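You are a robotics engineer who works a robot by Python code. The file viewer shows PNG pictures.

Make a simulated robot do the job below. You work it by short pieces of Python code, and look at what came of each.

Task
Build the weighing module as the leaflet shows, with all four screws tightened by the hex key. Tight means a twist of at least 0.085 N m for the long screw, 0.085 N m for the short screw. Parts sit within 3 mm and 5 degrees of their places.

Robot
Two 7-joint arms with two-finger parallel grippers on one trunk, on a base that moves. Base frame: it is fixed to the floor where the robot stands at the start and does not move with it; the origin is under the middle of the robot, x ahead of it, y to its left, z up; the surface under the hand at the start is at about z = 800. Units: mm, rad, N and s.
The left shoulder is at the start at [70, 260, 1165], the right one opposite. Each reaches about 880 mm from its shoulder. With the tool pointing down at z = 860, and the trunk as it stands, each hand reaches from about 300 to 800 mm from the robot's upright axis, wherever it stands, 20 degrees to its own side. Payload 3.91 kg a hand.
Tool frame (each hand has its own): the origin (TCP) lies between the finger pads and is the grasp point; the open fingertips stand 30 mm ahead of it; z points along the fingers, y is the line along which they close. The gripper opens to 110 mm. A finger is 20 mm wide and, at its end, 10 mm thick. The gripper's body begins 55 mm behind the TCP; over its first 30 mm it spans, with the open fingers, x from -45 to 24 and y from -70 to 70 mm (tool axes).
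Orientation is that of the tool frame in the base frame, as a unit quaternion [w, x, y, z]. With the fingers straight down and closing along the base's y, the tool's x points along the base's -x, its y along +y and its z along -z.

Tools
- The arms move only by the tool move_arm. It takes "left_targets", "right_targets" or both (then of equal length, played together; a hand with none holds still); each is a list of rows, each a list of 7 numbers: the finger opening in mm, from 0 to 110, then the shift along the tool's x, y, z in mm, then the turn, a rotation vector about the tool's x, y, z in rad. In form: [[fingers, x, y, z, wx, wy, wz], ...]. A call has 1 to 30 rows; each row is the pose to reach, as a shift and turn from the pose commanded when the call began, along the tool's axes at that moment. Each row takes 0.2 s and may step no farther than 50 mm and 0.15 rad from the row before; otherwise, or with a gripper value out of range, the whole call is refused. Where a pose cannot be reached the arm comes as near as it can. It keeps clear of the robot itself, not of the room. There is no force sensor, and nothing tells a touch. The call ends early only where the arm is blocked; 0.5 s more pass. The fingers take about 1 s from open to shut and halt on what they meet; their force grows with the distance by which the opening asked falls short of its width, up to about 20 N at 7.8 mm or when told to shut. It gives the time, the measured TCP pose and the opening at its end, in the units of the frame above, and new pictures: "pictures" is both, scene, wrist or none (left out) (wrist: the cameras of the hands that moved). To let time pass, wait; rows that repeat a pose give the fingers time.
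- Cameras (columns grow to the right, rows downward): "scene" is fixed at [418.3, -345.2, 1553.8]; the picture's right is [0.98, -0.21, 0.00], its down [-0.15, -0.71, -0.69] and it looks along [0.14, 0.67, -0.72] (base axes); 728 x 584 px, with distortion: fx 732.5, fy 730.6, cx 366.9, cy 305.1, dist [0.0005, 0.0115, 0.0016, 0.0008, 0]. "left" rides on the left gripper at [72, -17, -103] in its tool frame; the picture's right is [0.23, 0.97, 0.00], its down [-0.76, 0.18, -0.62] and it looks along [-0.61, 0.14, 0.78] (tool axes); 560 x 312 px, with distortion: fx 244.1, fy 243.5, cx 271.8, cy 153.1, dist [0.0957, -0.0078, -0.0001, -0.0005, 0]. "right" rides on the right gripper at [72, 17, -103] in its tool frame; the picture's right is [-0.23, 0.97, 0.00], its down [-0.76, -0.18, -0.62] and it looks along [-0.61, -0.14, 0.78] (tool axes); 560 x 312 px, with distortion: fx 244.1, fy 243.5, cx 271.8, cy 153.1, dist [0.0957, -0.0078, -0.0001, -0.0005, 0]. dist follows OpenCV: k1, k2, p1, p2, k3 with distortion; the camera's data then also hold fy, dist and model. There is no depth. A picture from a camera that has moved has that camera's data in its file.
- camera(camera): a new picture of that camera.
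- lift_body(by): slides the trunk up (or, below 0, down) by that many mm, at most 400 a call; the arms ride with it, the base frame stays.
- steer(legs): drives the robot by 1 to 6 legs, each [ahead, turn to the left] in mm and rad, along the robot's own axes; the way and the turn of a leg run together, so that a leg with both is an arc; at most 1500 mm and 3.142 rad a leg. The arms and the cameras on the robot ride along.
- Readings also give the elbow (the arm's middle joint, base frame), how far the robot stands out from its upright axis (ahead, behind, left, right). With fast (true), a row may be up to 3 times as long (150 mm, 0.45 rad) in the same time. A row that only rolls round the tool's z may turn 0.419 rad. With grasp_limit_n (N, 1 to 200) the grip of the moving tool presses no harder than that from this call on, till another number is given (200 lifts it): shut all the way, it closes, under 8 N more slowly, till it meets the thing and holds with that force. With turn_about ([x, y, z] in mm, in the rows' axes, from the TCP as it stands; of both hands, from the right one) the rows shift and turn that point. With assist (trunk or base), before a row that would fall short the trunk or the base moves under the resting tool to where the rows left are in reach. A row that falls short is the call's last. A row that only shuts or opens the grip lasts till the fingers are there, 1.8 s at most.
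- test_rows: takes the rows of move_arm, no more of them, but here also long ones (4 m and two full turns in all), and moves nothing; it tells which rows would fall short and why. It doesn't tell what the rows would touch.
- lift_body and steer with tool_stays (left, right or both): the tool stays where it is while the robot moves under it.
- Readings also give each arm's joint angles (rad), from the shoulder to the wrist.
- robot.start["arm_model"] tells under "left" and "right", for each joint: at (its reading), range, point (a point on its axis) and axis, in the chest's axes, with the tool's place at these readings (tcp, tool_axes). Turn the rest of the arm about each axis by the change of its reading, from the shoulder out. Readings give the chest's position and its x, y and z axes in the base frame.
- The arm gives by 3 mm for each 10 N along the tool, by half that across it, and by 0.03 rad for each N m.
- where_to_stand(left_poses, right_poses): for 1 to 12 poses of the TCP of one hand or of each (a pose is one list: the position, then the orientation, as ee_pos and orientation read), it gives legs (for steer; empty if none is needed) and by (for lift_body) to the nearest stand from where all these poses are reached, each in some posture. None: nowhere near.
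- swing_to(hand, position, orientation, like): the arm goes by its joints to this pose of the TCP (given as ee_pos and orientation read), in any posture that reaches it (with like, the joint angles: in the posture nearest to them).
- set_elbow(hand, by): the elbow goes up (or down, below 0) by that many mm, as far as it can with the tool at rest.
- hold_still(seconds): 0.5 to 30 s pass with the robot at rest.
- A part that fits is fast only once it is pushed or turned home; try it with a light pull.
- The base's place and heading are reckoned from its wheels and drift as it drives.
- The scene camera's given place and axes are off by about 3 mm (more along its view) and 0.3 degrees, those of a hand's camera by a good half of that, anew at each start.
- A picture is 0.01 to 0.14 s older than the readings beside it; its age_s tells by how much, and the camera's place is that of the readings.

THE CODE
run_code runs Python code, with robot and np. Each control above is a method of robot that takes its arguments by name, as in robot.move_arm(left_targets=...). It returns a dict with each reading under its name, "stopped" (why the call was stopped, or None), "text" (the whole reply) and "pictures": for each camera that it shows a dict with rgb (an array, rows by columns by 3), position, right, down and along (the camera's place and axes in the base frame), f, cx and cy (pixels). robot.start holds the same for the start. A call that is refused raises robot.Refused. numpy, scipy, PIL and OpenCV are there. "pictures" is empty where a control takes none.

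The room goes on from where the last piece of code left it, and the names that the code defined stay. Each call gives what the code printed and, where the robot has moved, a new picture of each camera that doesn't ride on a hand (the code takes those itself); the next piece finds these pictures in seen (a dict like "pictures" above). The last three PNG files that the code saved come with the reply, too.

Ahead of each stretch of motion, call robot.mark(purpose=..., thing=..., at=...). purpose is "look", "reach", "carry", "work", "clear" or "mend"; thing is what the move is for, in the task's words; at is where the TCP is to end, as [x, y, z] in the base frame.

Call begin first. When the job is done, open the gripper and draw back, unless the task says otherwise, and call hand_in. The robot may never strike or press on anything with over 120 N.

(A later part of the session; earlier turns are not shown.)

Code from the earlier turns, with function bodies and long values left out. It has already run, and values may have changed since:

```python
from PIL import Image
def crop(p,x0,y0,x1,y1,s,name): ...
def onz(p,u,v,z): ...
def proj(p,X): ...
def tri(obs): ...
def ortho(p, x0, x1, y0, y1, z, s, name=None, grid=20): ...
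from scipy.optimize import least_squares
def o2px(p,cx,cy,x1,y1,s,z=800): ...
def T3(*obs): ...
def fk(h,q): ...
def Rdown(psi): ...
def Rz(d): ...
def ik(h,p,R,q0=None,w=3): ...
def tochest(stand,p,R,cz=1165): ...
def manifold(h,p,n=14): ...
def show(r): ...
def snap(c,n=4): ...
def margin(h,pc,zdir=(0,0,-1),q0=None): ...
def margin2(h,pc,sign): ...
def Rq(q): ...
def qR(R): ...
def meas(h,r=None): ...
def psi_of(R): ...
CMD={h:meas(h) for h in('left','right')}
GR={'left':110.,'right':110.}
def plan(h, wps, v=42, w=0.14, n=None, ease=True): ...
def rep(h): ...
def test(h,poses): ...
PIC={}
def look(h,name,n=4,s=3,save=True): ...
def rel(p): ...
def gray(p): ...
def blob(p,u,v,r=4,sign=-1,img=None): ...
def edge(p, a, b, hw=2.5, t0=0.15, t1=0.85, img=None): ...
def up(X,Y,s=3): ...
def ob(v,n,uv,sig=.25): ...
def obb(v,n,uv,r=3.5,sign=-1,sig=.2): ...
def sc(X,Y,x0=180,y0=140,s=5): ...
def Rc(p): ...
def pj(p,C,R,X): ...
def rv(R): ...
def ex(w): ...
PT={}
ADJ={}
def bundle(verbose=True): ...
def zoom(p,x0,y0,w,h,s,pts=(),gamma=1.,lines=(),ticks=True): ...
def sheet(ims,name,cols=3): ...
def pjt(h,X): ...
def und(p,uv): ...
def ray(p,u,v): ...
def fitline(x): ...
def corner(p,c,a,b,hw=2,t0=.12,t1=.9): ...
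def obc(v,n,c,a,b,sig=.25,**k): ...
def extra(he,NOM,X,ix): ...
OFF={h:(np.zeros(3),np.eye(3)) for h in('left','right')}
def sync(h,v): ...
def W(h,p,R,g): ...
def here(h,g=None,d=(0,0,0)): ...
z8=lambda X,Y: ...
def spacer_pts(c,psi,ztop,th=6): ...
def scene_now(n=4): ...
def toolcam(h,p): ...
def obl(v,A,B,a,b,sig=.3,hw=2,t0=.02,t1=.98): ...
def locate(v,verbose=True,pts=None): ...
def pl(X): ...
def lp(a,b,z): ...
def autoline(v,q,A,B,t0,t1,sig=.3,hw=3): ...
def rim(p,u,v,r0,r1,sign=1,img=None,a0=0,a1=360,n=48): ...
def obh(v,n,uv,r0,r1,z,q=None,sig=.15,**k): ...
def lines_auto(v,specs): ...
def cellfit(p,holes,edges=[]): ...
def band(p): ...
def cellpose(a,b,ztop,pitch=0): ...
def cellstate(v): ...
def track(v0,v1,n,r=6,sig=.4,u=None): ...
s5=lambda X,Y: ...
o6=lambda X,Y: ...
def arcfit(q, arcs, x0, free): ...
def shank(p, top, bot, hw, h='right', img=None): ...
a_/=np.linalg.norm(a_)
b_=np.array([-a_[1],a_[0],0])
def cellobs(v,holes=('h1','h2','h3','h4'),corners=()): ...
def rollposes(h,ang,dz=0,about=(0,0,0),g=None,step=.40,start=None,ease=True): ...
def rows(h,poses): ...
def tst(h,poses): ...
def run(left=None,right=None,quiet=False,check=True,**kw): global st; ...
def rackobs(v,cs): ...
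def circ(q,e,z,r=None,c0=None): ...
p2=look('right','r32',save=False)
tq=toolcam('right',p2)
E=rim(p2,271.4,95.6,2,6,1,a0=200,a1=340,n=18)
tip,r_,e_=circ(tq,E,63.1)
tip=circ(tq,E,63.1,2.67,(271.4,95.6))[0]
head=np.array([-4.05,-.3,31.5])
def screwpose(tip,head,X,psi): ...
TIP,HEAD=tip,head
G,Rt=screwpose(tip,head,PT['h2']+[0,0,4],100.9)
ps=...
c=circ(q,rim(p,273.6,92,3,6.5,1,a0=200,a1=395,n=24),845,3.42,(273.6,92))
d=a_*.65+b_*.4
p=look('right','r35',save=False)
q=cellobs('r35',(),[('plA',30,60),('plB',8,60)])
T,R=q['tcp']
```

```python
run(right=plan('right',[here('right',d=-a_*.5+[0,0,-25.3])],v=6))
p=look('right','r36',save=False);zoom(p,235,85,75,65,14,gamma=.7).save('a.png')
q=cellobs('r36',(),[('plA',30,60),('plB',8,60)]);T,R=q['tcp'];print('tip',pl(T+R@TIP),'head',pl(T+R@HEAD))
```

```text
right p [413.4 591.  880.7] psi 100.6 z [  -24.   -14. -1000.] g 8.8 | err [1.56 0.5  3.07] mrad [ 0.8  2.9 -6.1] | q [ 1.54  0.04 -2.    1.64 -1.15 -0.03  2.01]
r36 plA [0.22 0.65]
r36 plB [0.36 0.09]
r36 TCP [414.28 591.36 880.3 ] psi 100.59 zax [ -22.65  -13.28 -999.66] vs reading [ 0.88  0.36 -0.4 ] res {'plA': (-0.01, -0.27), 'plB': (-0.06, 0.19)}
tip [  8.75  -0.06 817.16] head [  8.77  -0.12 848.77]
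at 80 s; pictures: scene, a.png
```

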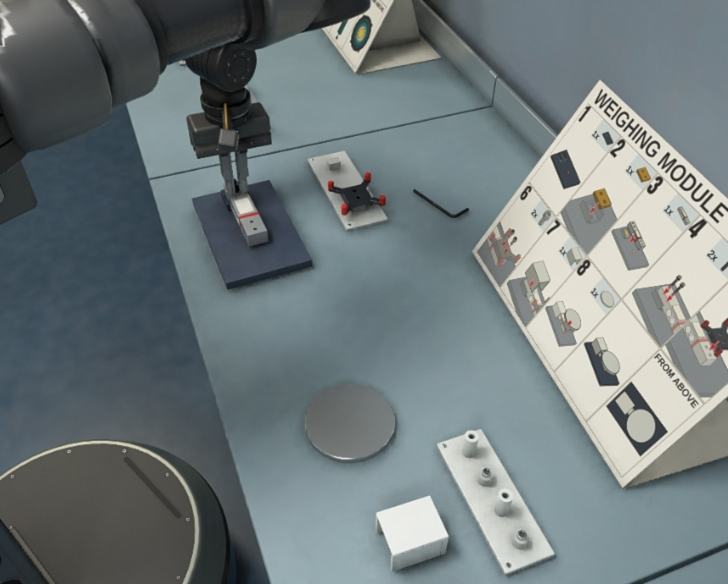

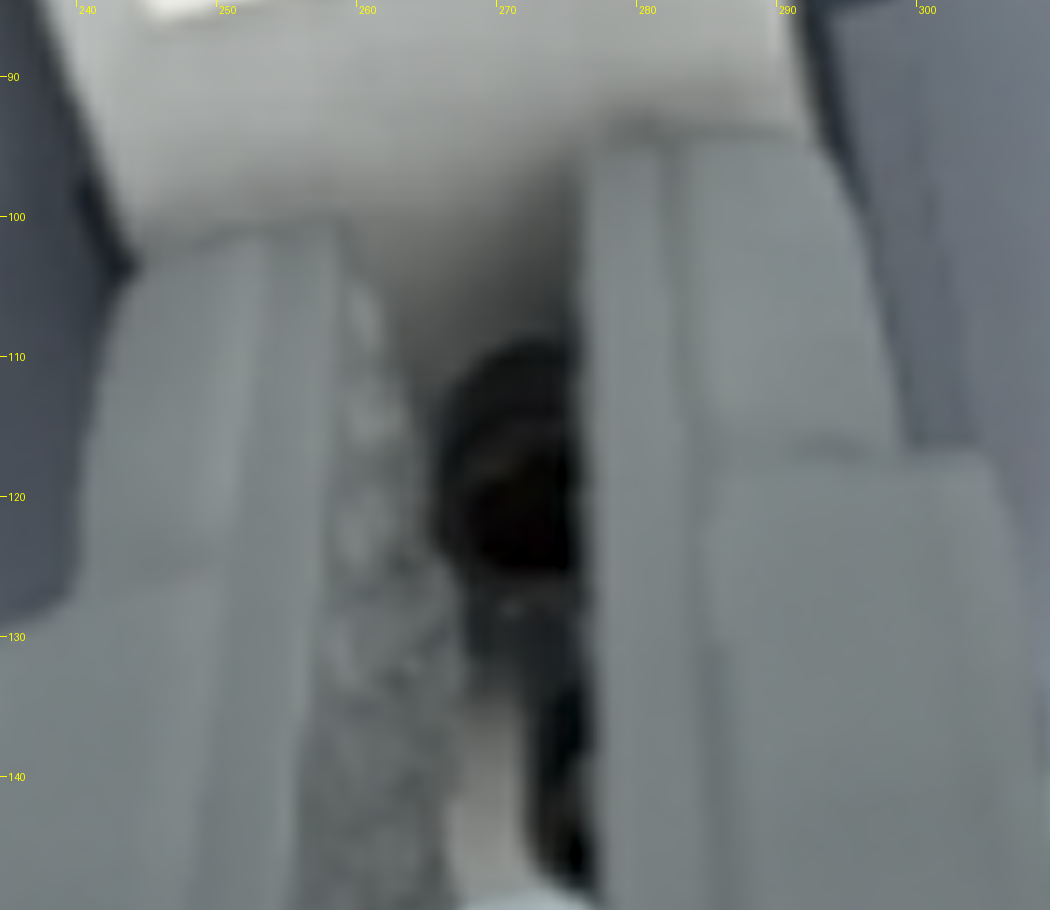

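```python
robot.mark(purpose='work',thing='long screw',at=[412,591,880])
p0,R0=CMD['right'];ax=p0+R0@HEAD
ps=[(ax+Rz(-a)@(p0-ax),Rz(-a)@R0,0) for a in(7,15,23,31,38)]
run(right=ps)
robot.mark(purpose='clear',thing='long screw',at=[420,590,905])
ps=[here('right',17)];GR['right']=17
OFF['right']=(np.array([1.5,.8,0.8]),ex([0,.003,0]))
ps+=plan('right',[here('right',17,d=(0,0,9)),W('right',(418,597,905),66,34)],v=16)
run(right=ps)
p=look('right','r37');zoom(p,230,70,75,55,18,gamma=.5).save('a.png')
s=scene_now(6);ortho(s,690,790,500,620,802.5,8,'b.png',10)
```

```text
right p [412.8 592.5 880.2] psi 62.8 z [  -25.    -1. -1000.] g 8.8 | err [3.41 1.95 2.57] mrad [-2.9 -0.7 -1.1] | q [ 1.49  0.07 -1.9   1.64 -1.23 -0.08  2.64]
right p [418.5 597.8 906.1] psi 65.8 z [   -1.     2. -1000.] g 33.7 | err [2.  1.6 1.9] mrad [ 1.7  4.1 -4.2] | q [ 1.54  0.07 -1.88  1.66 -1.26 -0.05  2.61]
at 83 s; pictures: scene, r37.png, a.png, b.png
```

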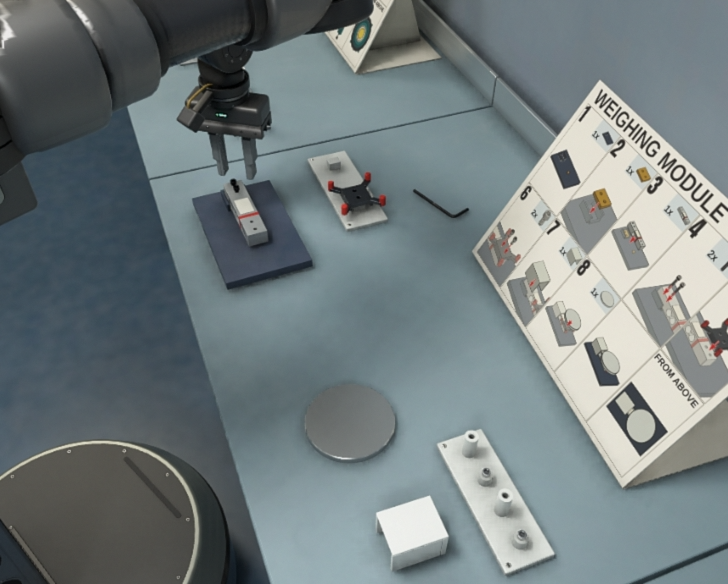

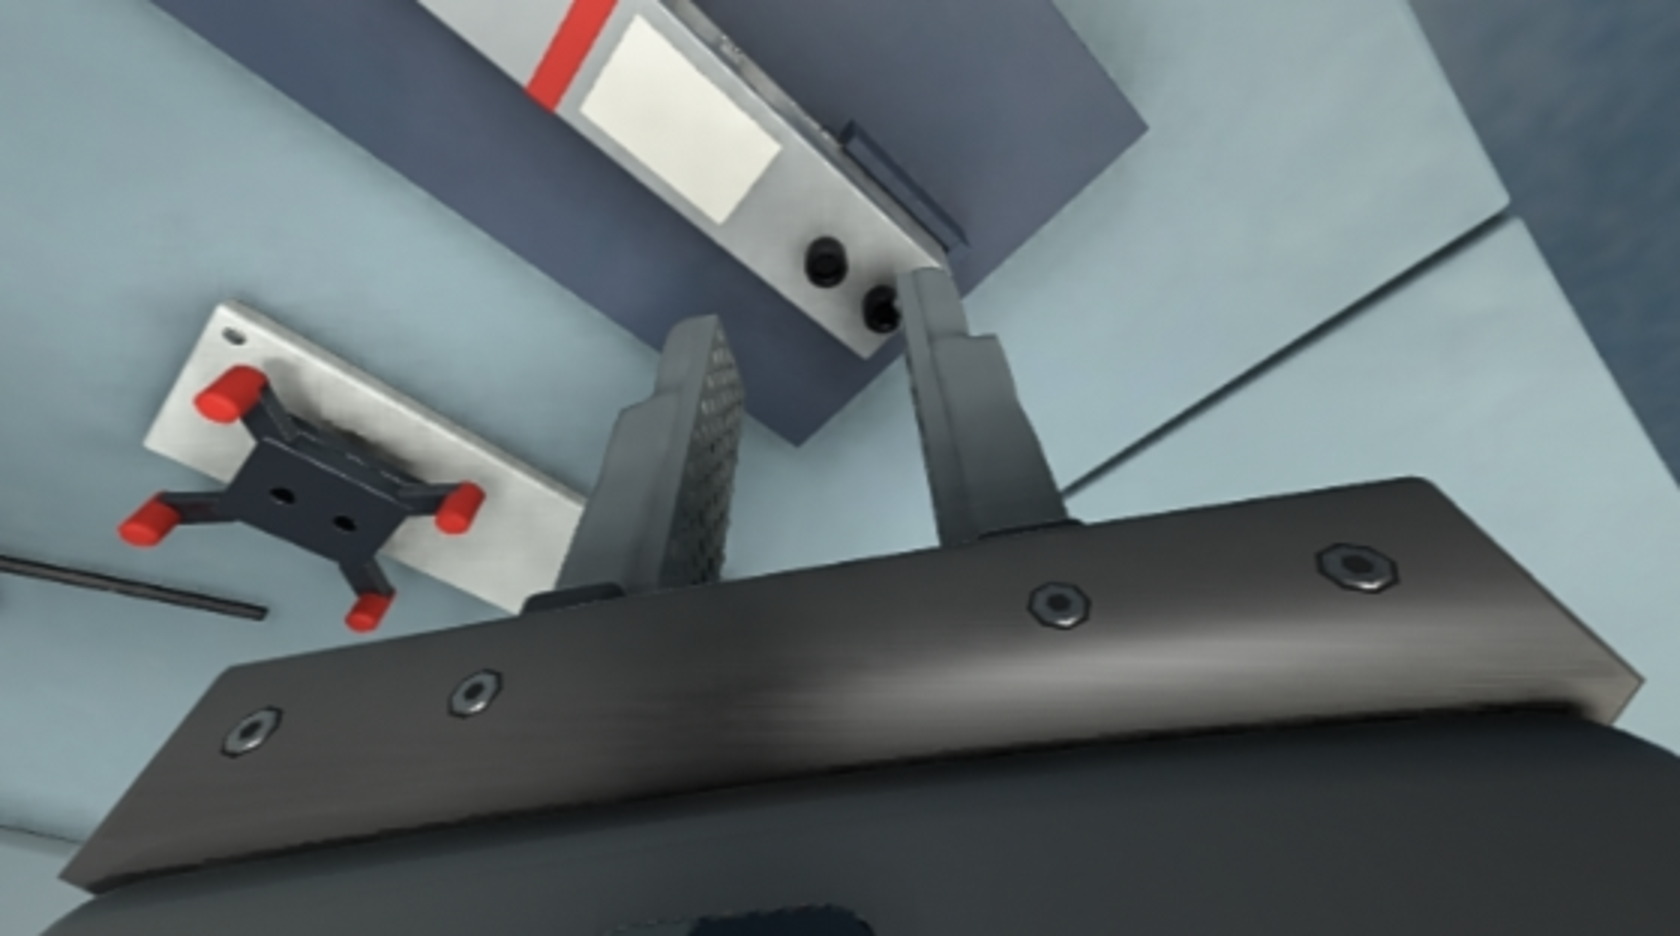

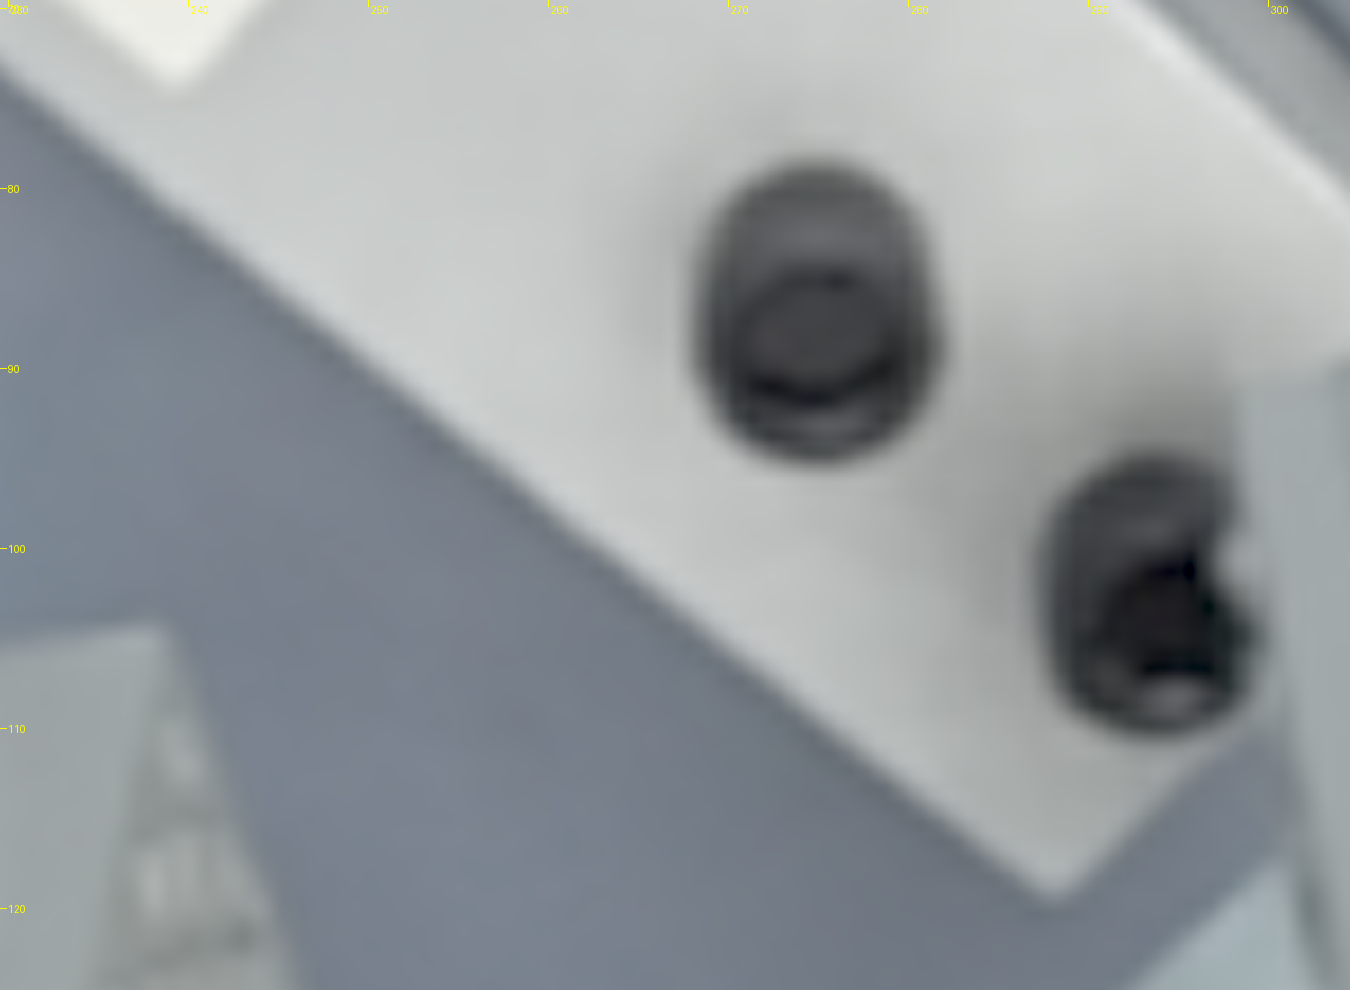

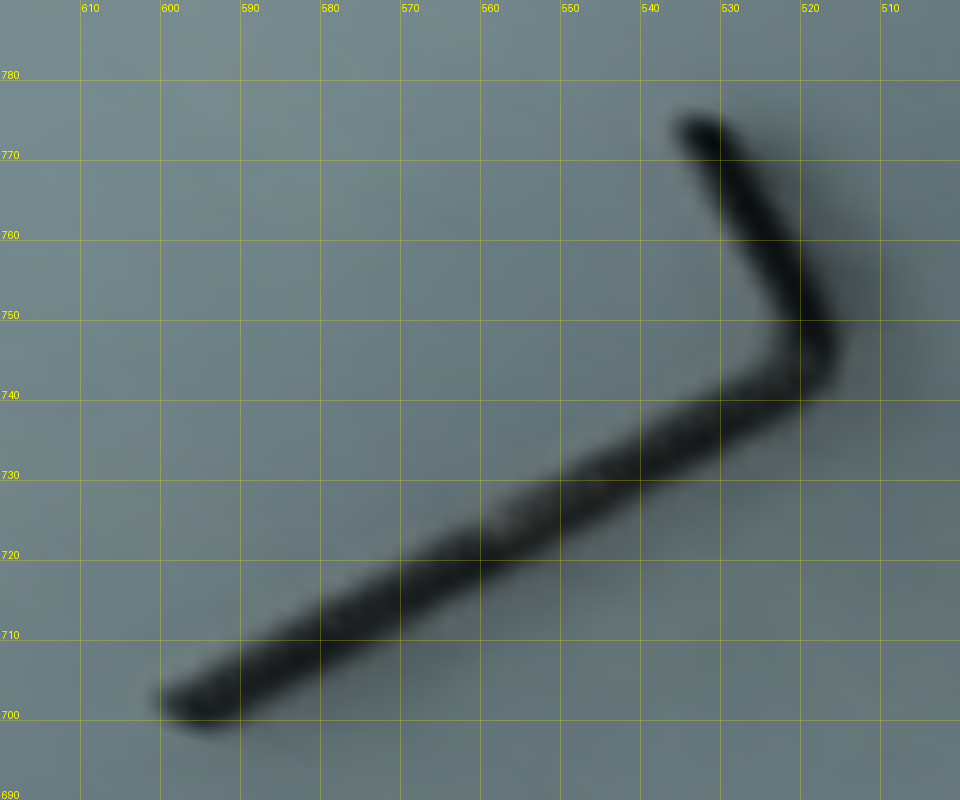

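```python
obb('r37','sp1',up(343,523),6,sig=.4);obb('r37','sp2',up(282,495),6.5,sig=.4)
q=cellobs('r37',(),[('plA',50,40),('plB',25,20)]);p=PIC['r37']
def headz(q,e,X,r=4.7):
    o=least_squares(lambda z:[np.hypot(*(onz(q,*u,z[0])[:2]-X[:2]))-r for u in e],[852.],loss='cauchy',f_scale=.15);return o.x[0]
for n,u,a0,a1 in(('h2',(275,89),30,150),('h1',(294,104.7),50,160)):
    e=rim(p,*u,4,8.5,1,a0=a0,a1=a1,n=20);print(n,headz(q,e,PT[n]),headz(q,e,lp(-9 if n=='h1' else 9,0,0)),pl(circ(q,e,854.3,4.7,u)[0]))
def enh(q,X,z,lo,hi,r=7,s=50):
    im=np.array(ortho(q,X[0]-r,X[0]+r,X[1]-r,X[1]+r,z,s,None,0)).astype(float).mean(2)
    return Image.fromarray(np.clip((im-lo)/(hi-lo)*255,0,255).astype(np.uint8)).convert('RGB')
sheet([enh(q,PT['h2'],855,0,50),enh(q,PT['h1'],854,0,50),enh(ADJ['r30'],PT['L2'],846.3,0,60),enh(ADJ['r30'],PT['S1'],826.6,40,220)],'a.png',2)
stand=(13.8,361.5,34.05)
def Rhor(hd,pitch=90):
    # fingers toward heading hd, camera on top
    return Rdown(hd+180)@ex([0,np.radians(pitch),0])
print(Rhor(100))
def ikw(h,p,R,q0,cz=1165): return ik(h,*tochest(stand,p,R,cz),q0=np.array(q0,float),w=30)
for H in((470,660),(450,620),(480,600)):
  for hd in(80,100,115):
    R=Rhor(hd);qr,e=ikw('right',np.r_[H,935]-R[:,2]*29,R,[1.6,.3,-1.8,1.8,0,0,-1]);ql,e2=ikw('left',np.r_[H,990],Rdown(hd-90),[1.9,0,-2,1.4,-1.1,.4,2.5])
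    print(H,hd,qr,round(e,1),ql,round(e2,1))
```

```text
r37 plA [0.04 0.12]
r37 plB [-0.03 -0.23]
r37 TCP [418.42 597.52 906.22] psi 65.75 zax [   -2.67     1.05 -1000.  ] vs reading [-0.08 -0.28  0.12] res {'sp1': (-0.05, -0.1), 'sp2': (-0.02, -0.05), 'plA': (-0.04, -0.1), 'plB': (0.03, 0.22)}
h2 854.4783115500064 854.2562395134034 [  9.01  -0.02 854.3 ]
h1 853.7176605128217 853.3709291575998 [ -8.66  -0.38 854.3 ]
[[-0.    0.98 -0.17]
 [ 0.    0.17  0.98]
 [ 1.    0.   -0.  ]]
(470, 660) 80 [ 0.9   0.63 -1.65  2.06  0.58 -0.44 -2.36] 0.1 [ 2.02 -0.1  -2.05  1.37 -1.14  0.54  2.29] 0.2
(470, 660) 100 [ 0.96  0.71 -1.52  1.9   0.19  0.02 -2.11] 0.0 [ 2.   -0.1  -2.01  1.36 -1.18  0.52  2.62] 0.2
(470, 660) 115 [ 1.06  0.68 -1.53  1.72  0.05  0.39 -2.04] 0.0 [ 1.98 -0.09 -1.97  1.35 -1.23  0.49  2.85] 0.4
(450, 620) 80 [ 0.79  0.7  -1.6   2.19  0.6  -0.44 -2.48] 0.2 [ 2.03 -0.12 -1.98  1.5  -1.13  0.49  2.43] 0.2
(450, 620) 100 [ 0.89  0.8  -1.49  2.04  0.19 -0.01 -2.17] 0.0 [ 2.01 -0.11 -1.94  1.48 -1.19  0.47  2.76] 0.3
(450, 620) 115 [ 1.    0.78 -1.51  1.86  0.04  0.35 -2.09] 0.0 [ 1.98 -0.1  -1.89  1.47 -1.25  0.44  2.99] 0.7
(480, 600) 80 [ 0.79  0.79 -1.55  2.17  0.53 -0.37 -2.39] 0.1 [ 2.02 -0.22 -2.    1.32 -1.15  0.55  2.37] 0.4
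(480, 600) 100 [ 0.9   0.86 -1.47  2.    0.17  0.09 -2.13] 0.0 [ 1.99 -0.22 -1.96  1.31 -1.2   0.52  2.69] 0.4
(480, 600) 115 [ 1.01  0.83 -1.5   1.82  0.03  0.45 -2.07] 0.0 [ 1.97 -0.21 -1.92  1.29 -1.26  0.49  2.92] 0.6
at 83 s; pictures: a.png
```

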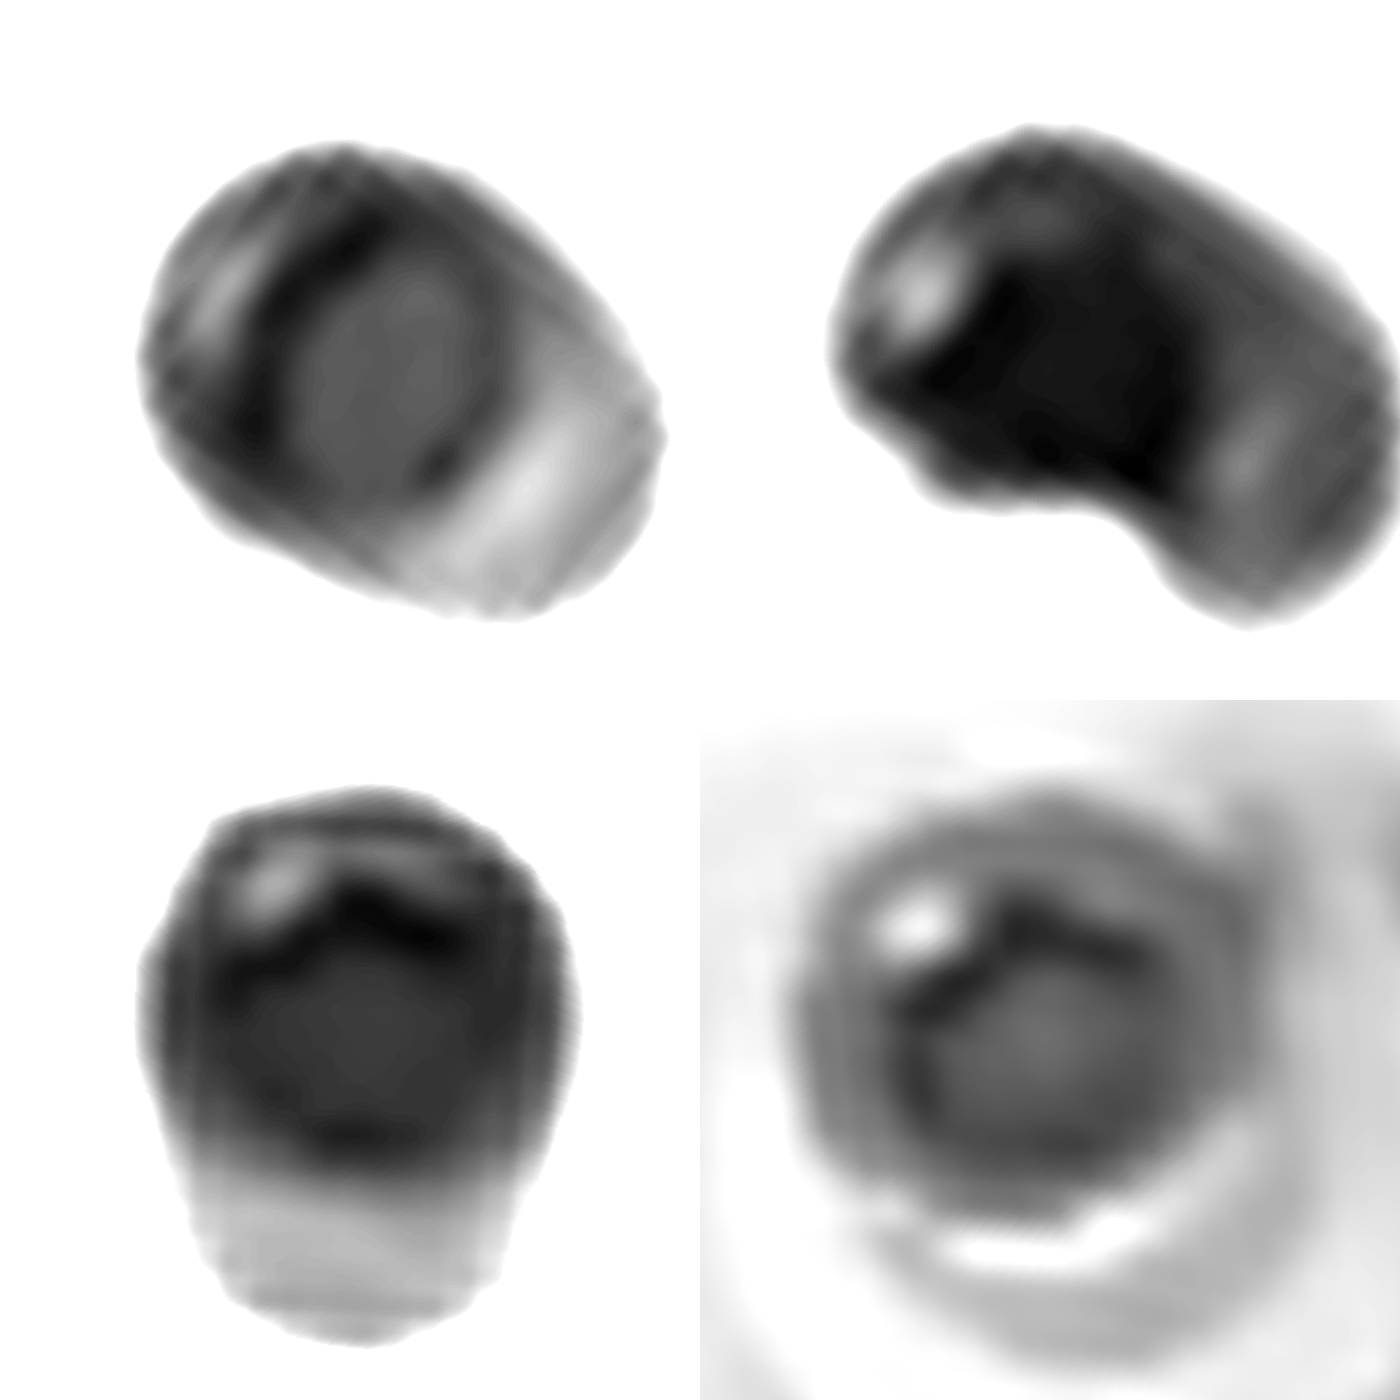

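```python
robot.mark(purpose='reach',thing='hex key',at=[712,577,831])
st=robot.lift_body(by=-100,tool_stays='right');rep('right');CMD['left']=meas('left')
ps=plan('right',[W('right',(690,578,892),114,26),W('right',(712,576.6,860),118.8,22)])
print(tst('right',ps+[W('right',(712,576.6,830),118.8,22)]))
run(right=ps)
p=look('right','r38');zoom(p,215,0,120,150,9,gamma=.6).save('a.png')
```

```text
right p [418.7 597.8 906.5] psi 65.8 z [   -1.     2. -1000.] g 33.7 | err [2.2 1.6 2.3] mrad [ 1.7  4.1 -4.2] | q [ 1.74  0.09 -1.78  1.77 -1.35  0.13  2.7 ]
every row is in reach
right p [712.8 575.9 859. ] psi 118.7 z [   -0.    -4. -1000.] g 22.2 | err [ 2.3  0.1 -0.2] mrad [-4.5  3.3 -2.4] | q [ 1.67  0.02 -2.44  0.63 -1.05  0.73  0.87]
at 88 s; pictures: scene, r38.png, a.png
```

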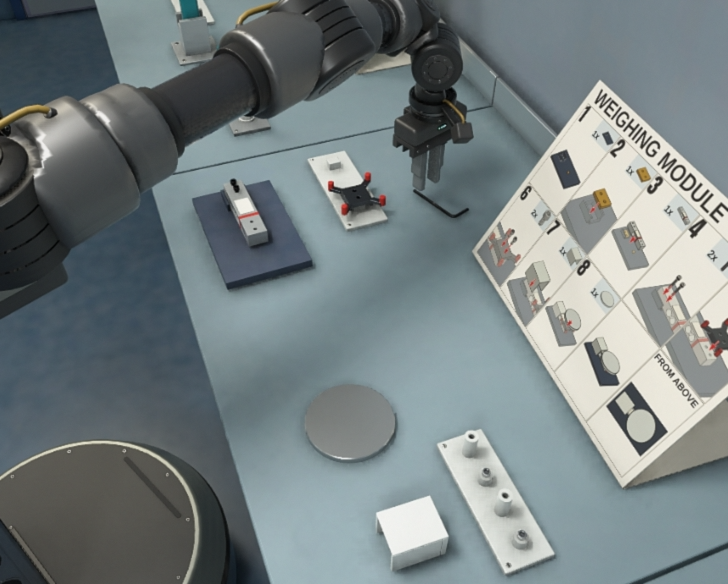

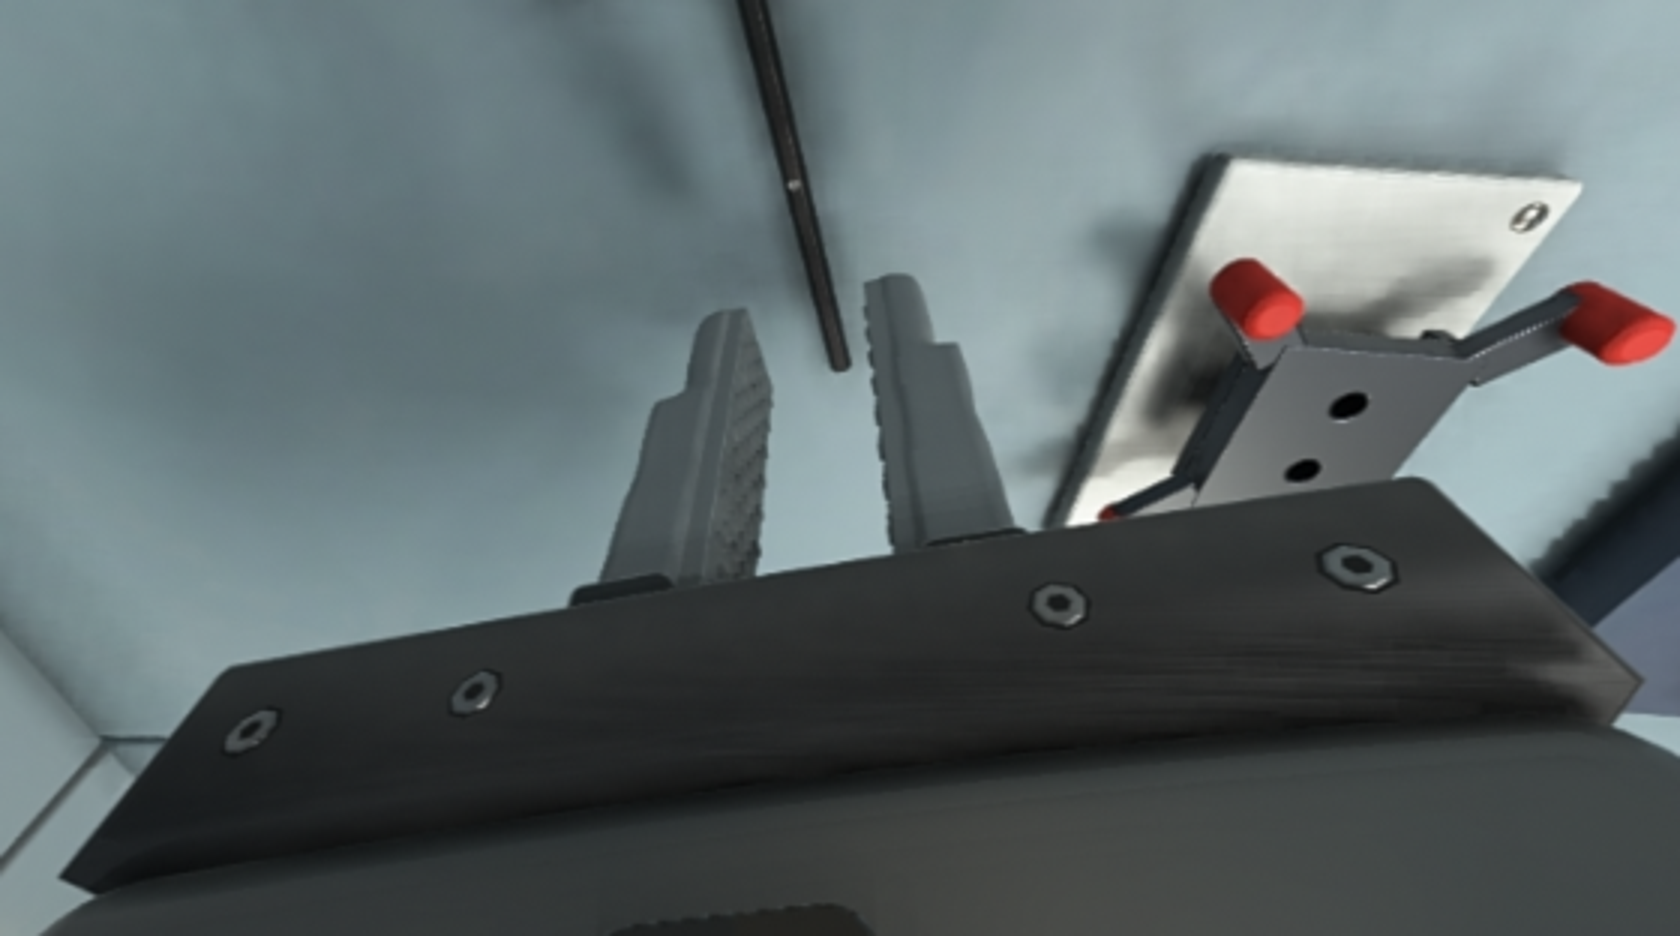

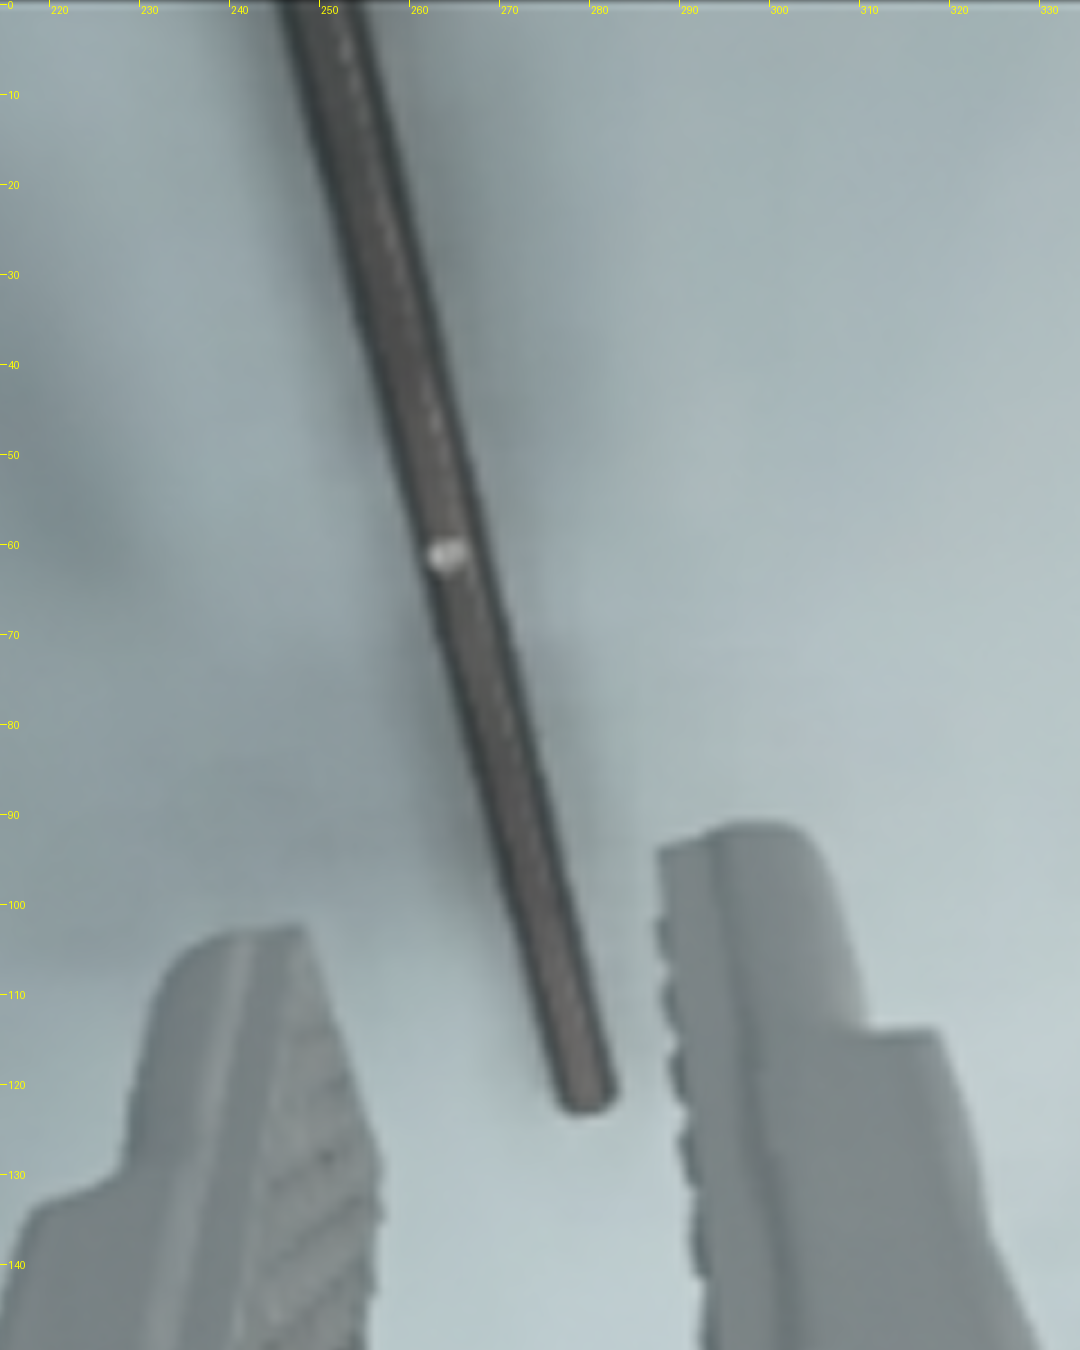

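```python
obb('r38','sp2',up(1348,405),8,sig=.4);obb('r38','sp1',up(1302,470),7.5,sig=.4)
q=locate('r38');p=PIC['r38'];T,R=q['tcp']
def keyline(q,p,a,b,w0,w1,z):
    a=np.array(a,float);b=np.array(b,float);out=[]
    for s in(-1,1):
        e=edge(p,a+[s*w0,0],b+[s*w1,0],2,0,1);X=np.array([onz(q,*u,z)[:2] for u in e]);l=fitline(X);out.append(l if not out or l[:2]@out[0][:2]>0 else -l)
    return out
l1,l2=keyline(q,p,(251,4),(279,118),4.7,3.4,802.4);l=(l1+l2)/2
tipk=onz(q,279.7,123.2,804.8);print(tipk,'w',(l1-l2)@np.r_[T[:2],1],'ang',np.degrees(np.arctan2(l[0],-l[1]))%180,'dot',onz(q,264.3,61,804.8))
ang=np.degrees(np.arctan2(l[0],-l[1]))%180;Ld=Rz(ang)[:,0]
G=tipk-Ld*21;G[:2]-=l[:2]*(l@np.r_[G[:2],1]);G[2]=830.7;print(G);KEYHOME=(G.copy(),ang)
sync('right','r38')
ps=plan('right',[W('right',G,ang,14)],v=12)
run(right=ps+[(ps[-1][0],ps[-1][1],0)])
p=look('right','r39',save=False)
run(right=plan('right',[here('right',d=(0,0,12))],v=6))
p2=look('right','r40',save=False)
sheet([zoom(x,215,0,110,160,7,gamma=.6) for x in(p,p2)],'a.png',2)
```

```text
r38 TCP [713.09 576.65 859.51] psi 118.72 zax [  -0.41   -3.23 -999.99] vs reading [0.29 0.75 0.51] res {'sp2': (0.02, 0.0), 'sp1': (-0.11, -0.0)}
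[700.94 596.86 804.8 ] w -5.385631941394562 ang 118.89696258625455 dot [723.36 556.19 804.8 ]
[710.93 578.39 830.7 ]
off [2.59 0.85 0.31] [-3.23  3.4  -1.38]
right p [710.3 578.7 832. ] psi 118.7 z [    0.     4. -1000.] g 4.7 | err [1.97 1.16 1.61] mrad [ 1.2  3.1 -5.5] | q [ 1.61  0.01 -2.43  0.6  -1.02  0.7   0.87]
right p [709.3 578.  843. ] psi 118.7 z [    0.     4. -1000.] g 4.7 | err [0.97 0.46 0.61] mrad [ 1.2  3.1 -5.5] | q [ 1.64  0.02 -2.42  0.62 -1.04  0.7   0.87]
at 90 s; pictures: scene, a.png
```

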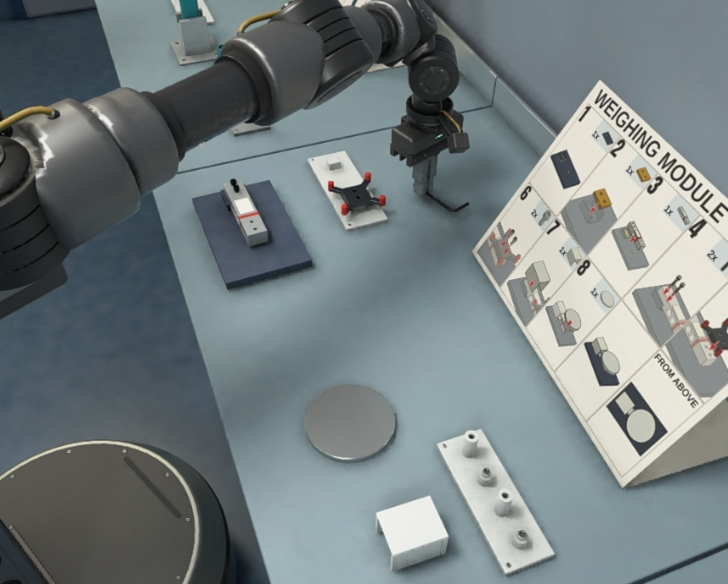

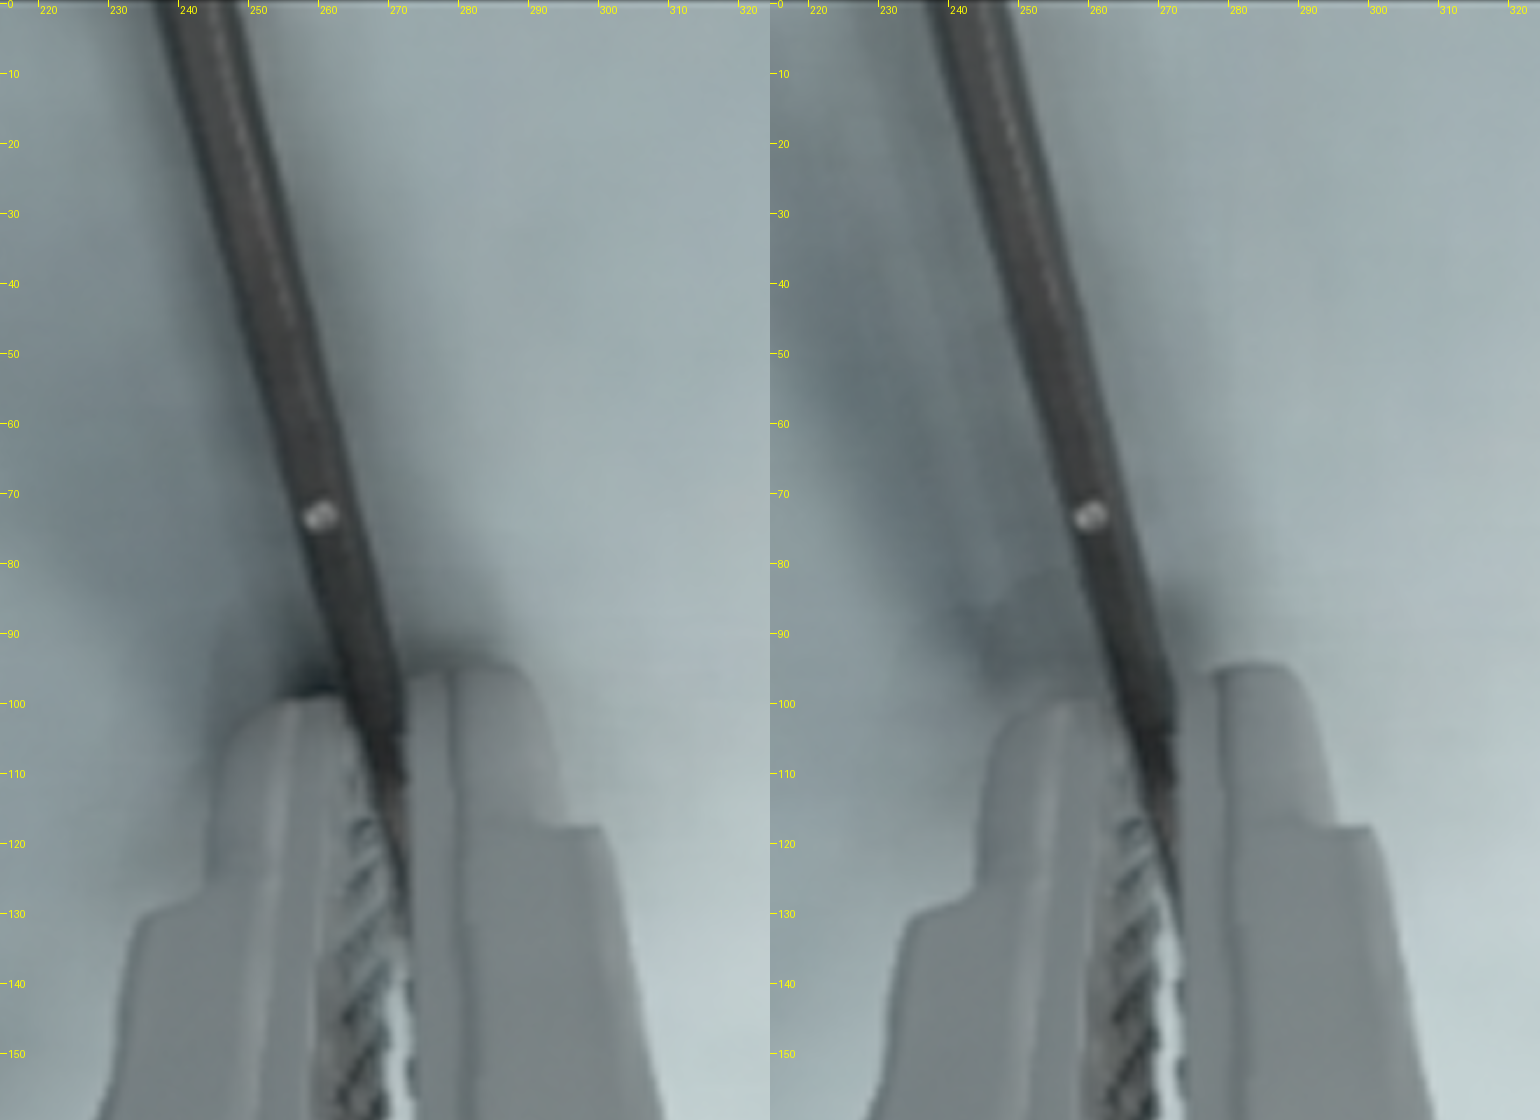

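```python
q0=np.array(st['left_joint angles']);q1,e=ikw('left',[470,660,1075],Rdown(10),[2.1,0,-2,1.4,-1.1,.4,2.5]);print(q1,e)
def world(h,q,cz=1165):
    a,b,pts=fk(h,q);M=Rz(stand[2]);o=np.array([stand[0],stand[1],cz]);return o+M@a,M@b,o+pts@M.T
for t in np.linspace(0,1,9):
    a,b,pts=world('left',q0+(q1-q0)*t);print(a,b[:,2],'elbow',pts[3],'wrist',pts[5])
print(st['right_elbow'])
```

```text
[ 2.18 -0.12 -2.06  1.31 -1.18  0.73  2.58] 0.257890835106681
[  59.47  992.51 1116.71] [ 0. -0. -1.] elbow [-166.38  889.26 1411.79] wrist [  59.47  992.63 1306.71]
[  15.06 1016.53 1068.69] [ 0.27 -0.17 -0.95] elbow [-256.29  909.86 1321.49] wrist [ -36.35 1048.77 1248.74]
[  40.8  1007.28  997.86] [ 0.48 -0.36 -0.8 ] elbow [-274.28  935.35 1209.1 ] wrist [ -50.59 1075.5  1149.83]
[129.78 966.6  947.93] [ 0.55 -0.56 -0.62] elbow [-218.18  963.57 1115.65] wrist [  24.69 1072.69 1065.41]
[243.65 895.94 940.69] [ 0.47 -0.73 -0.5 ] elbow [-108.37  982.94 1074.32] wrist [ 155.21 1034.69 1035.7 ]
[341.09 806.26 965.89] [ 0.27 -0.81 -0.52] elbow [  20.63  977.44 1098.01] wrist [ 289.84  960.09 1064.93]
[403.84 721.8  998.83] [ 0.07 -0.73 -0.68] elbow [ 133.11  934.01 1175.56] wrist [ 390.79  859.83 1128.75]
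[ 440.9   669.73 1029.29] [-0.04 -0.45 -0.89] elbow [ 204.21  848.69 1277.46] wrist [ 447.71  754.27 1199.3 ]
[ 469.92  660.1  1074.98] [ 0. -0. -1.] elbow [ 226.52  729.32 1367.68] wrist [ 469.84  660.13 1264.98]
[524.6, 413.6, 1163.3]
at 90 s; pictures: none, as the robot has not moved
```

```python
print(tri([(ADJ['s1'],243,68),(ADJ['r1'],*up(1106,388))]))
q1,e=ikw('left',[465,665,1110],Rdown(10),q1);print(q1,e)
robot.mark(purpose='reach',thing='hex key',at=[470,660,985])
try:
    st=robot.swing_to(hand='left',position=[465,665,1110],orientation=qR(Rdown(10)),like=[float(x) for x in q1])
    CMD['left']=(np.array([465,665,1110.]),Rdown(10));rep('left');rep('right');print(st['stopped'],st['time'])
    p=look('left','l2');p2=look('right','r41',save=False);print(blob(PIC['r40'],260,73,4,1),blob(p2,260,73,4,1))
except robot.Refused as e: print(e)
```

```text
(array([451.83, 863.21, 904.01]), [array([-1.2,  1.1]), array([-0.2,  1.7])])
[ 2.26 -0.12 -2.09  1.29 -1.18  0.82  2.55] 0.2735648272079341
left p [ 464.7  665.5 1109.9] psi 9.8 z [   -2.    -2. -1000.] g 110.1 | err [-0.3  0.5 -0.1] mrad [-2.2  1.8 -4.3] | q [ 2.25 -0.13 -2.06  1.27 -1.23  0.81  2.52]
right p [709.1 578.8 842.9] psi 118.7 z [    0.     4. -1000.] g 4.7 | err [0.77 1.26 0.51] mrad [ 1.2  3.1 -5.5] | q [ 1.63  0.02 -2.42  0.62 -1.04  0.7   0.87]
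None 96.1
[260.24  73.08] [260.3   73.07]
at 96 s; pictures: scene, l2.png
```

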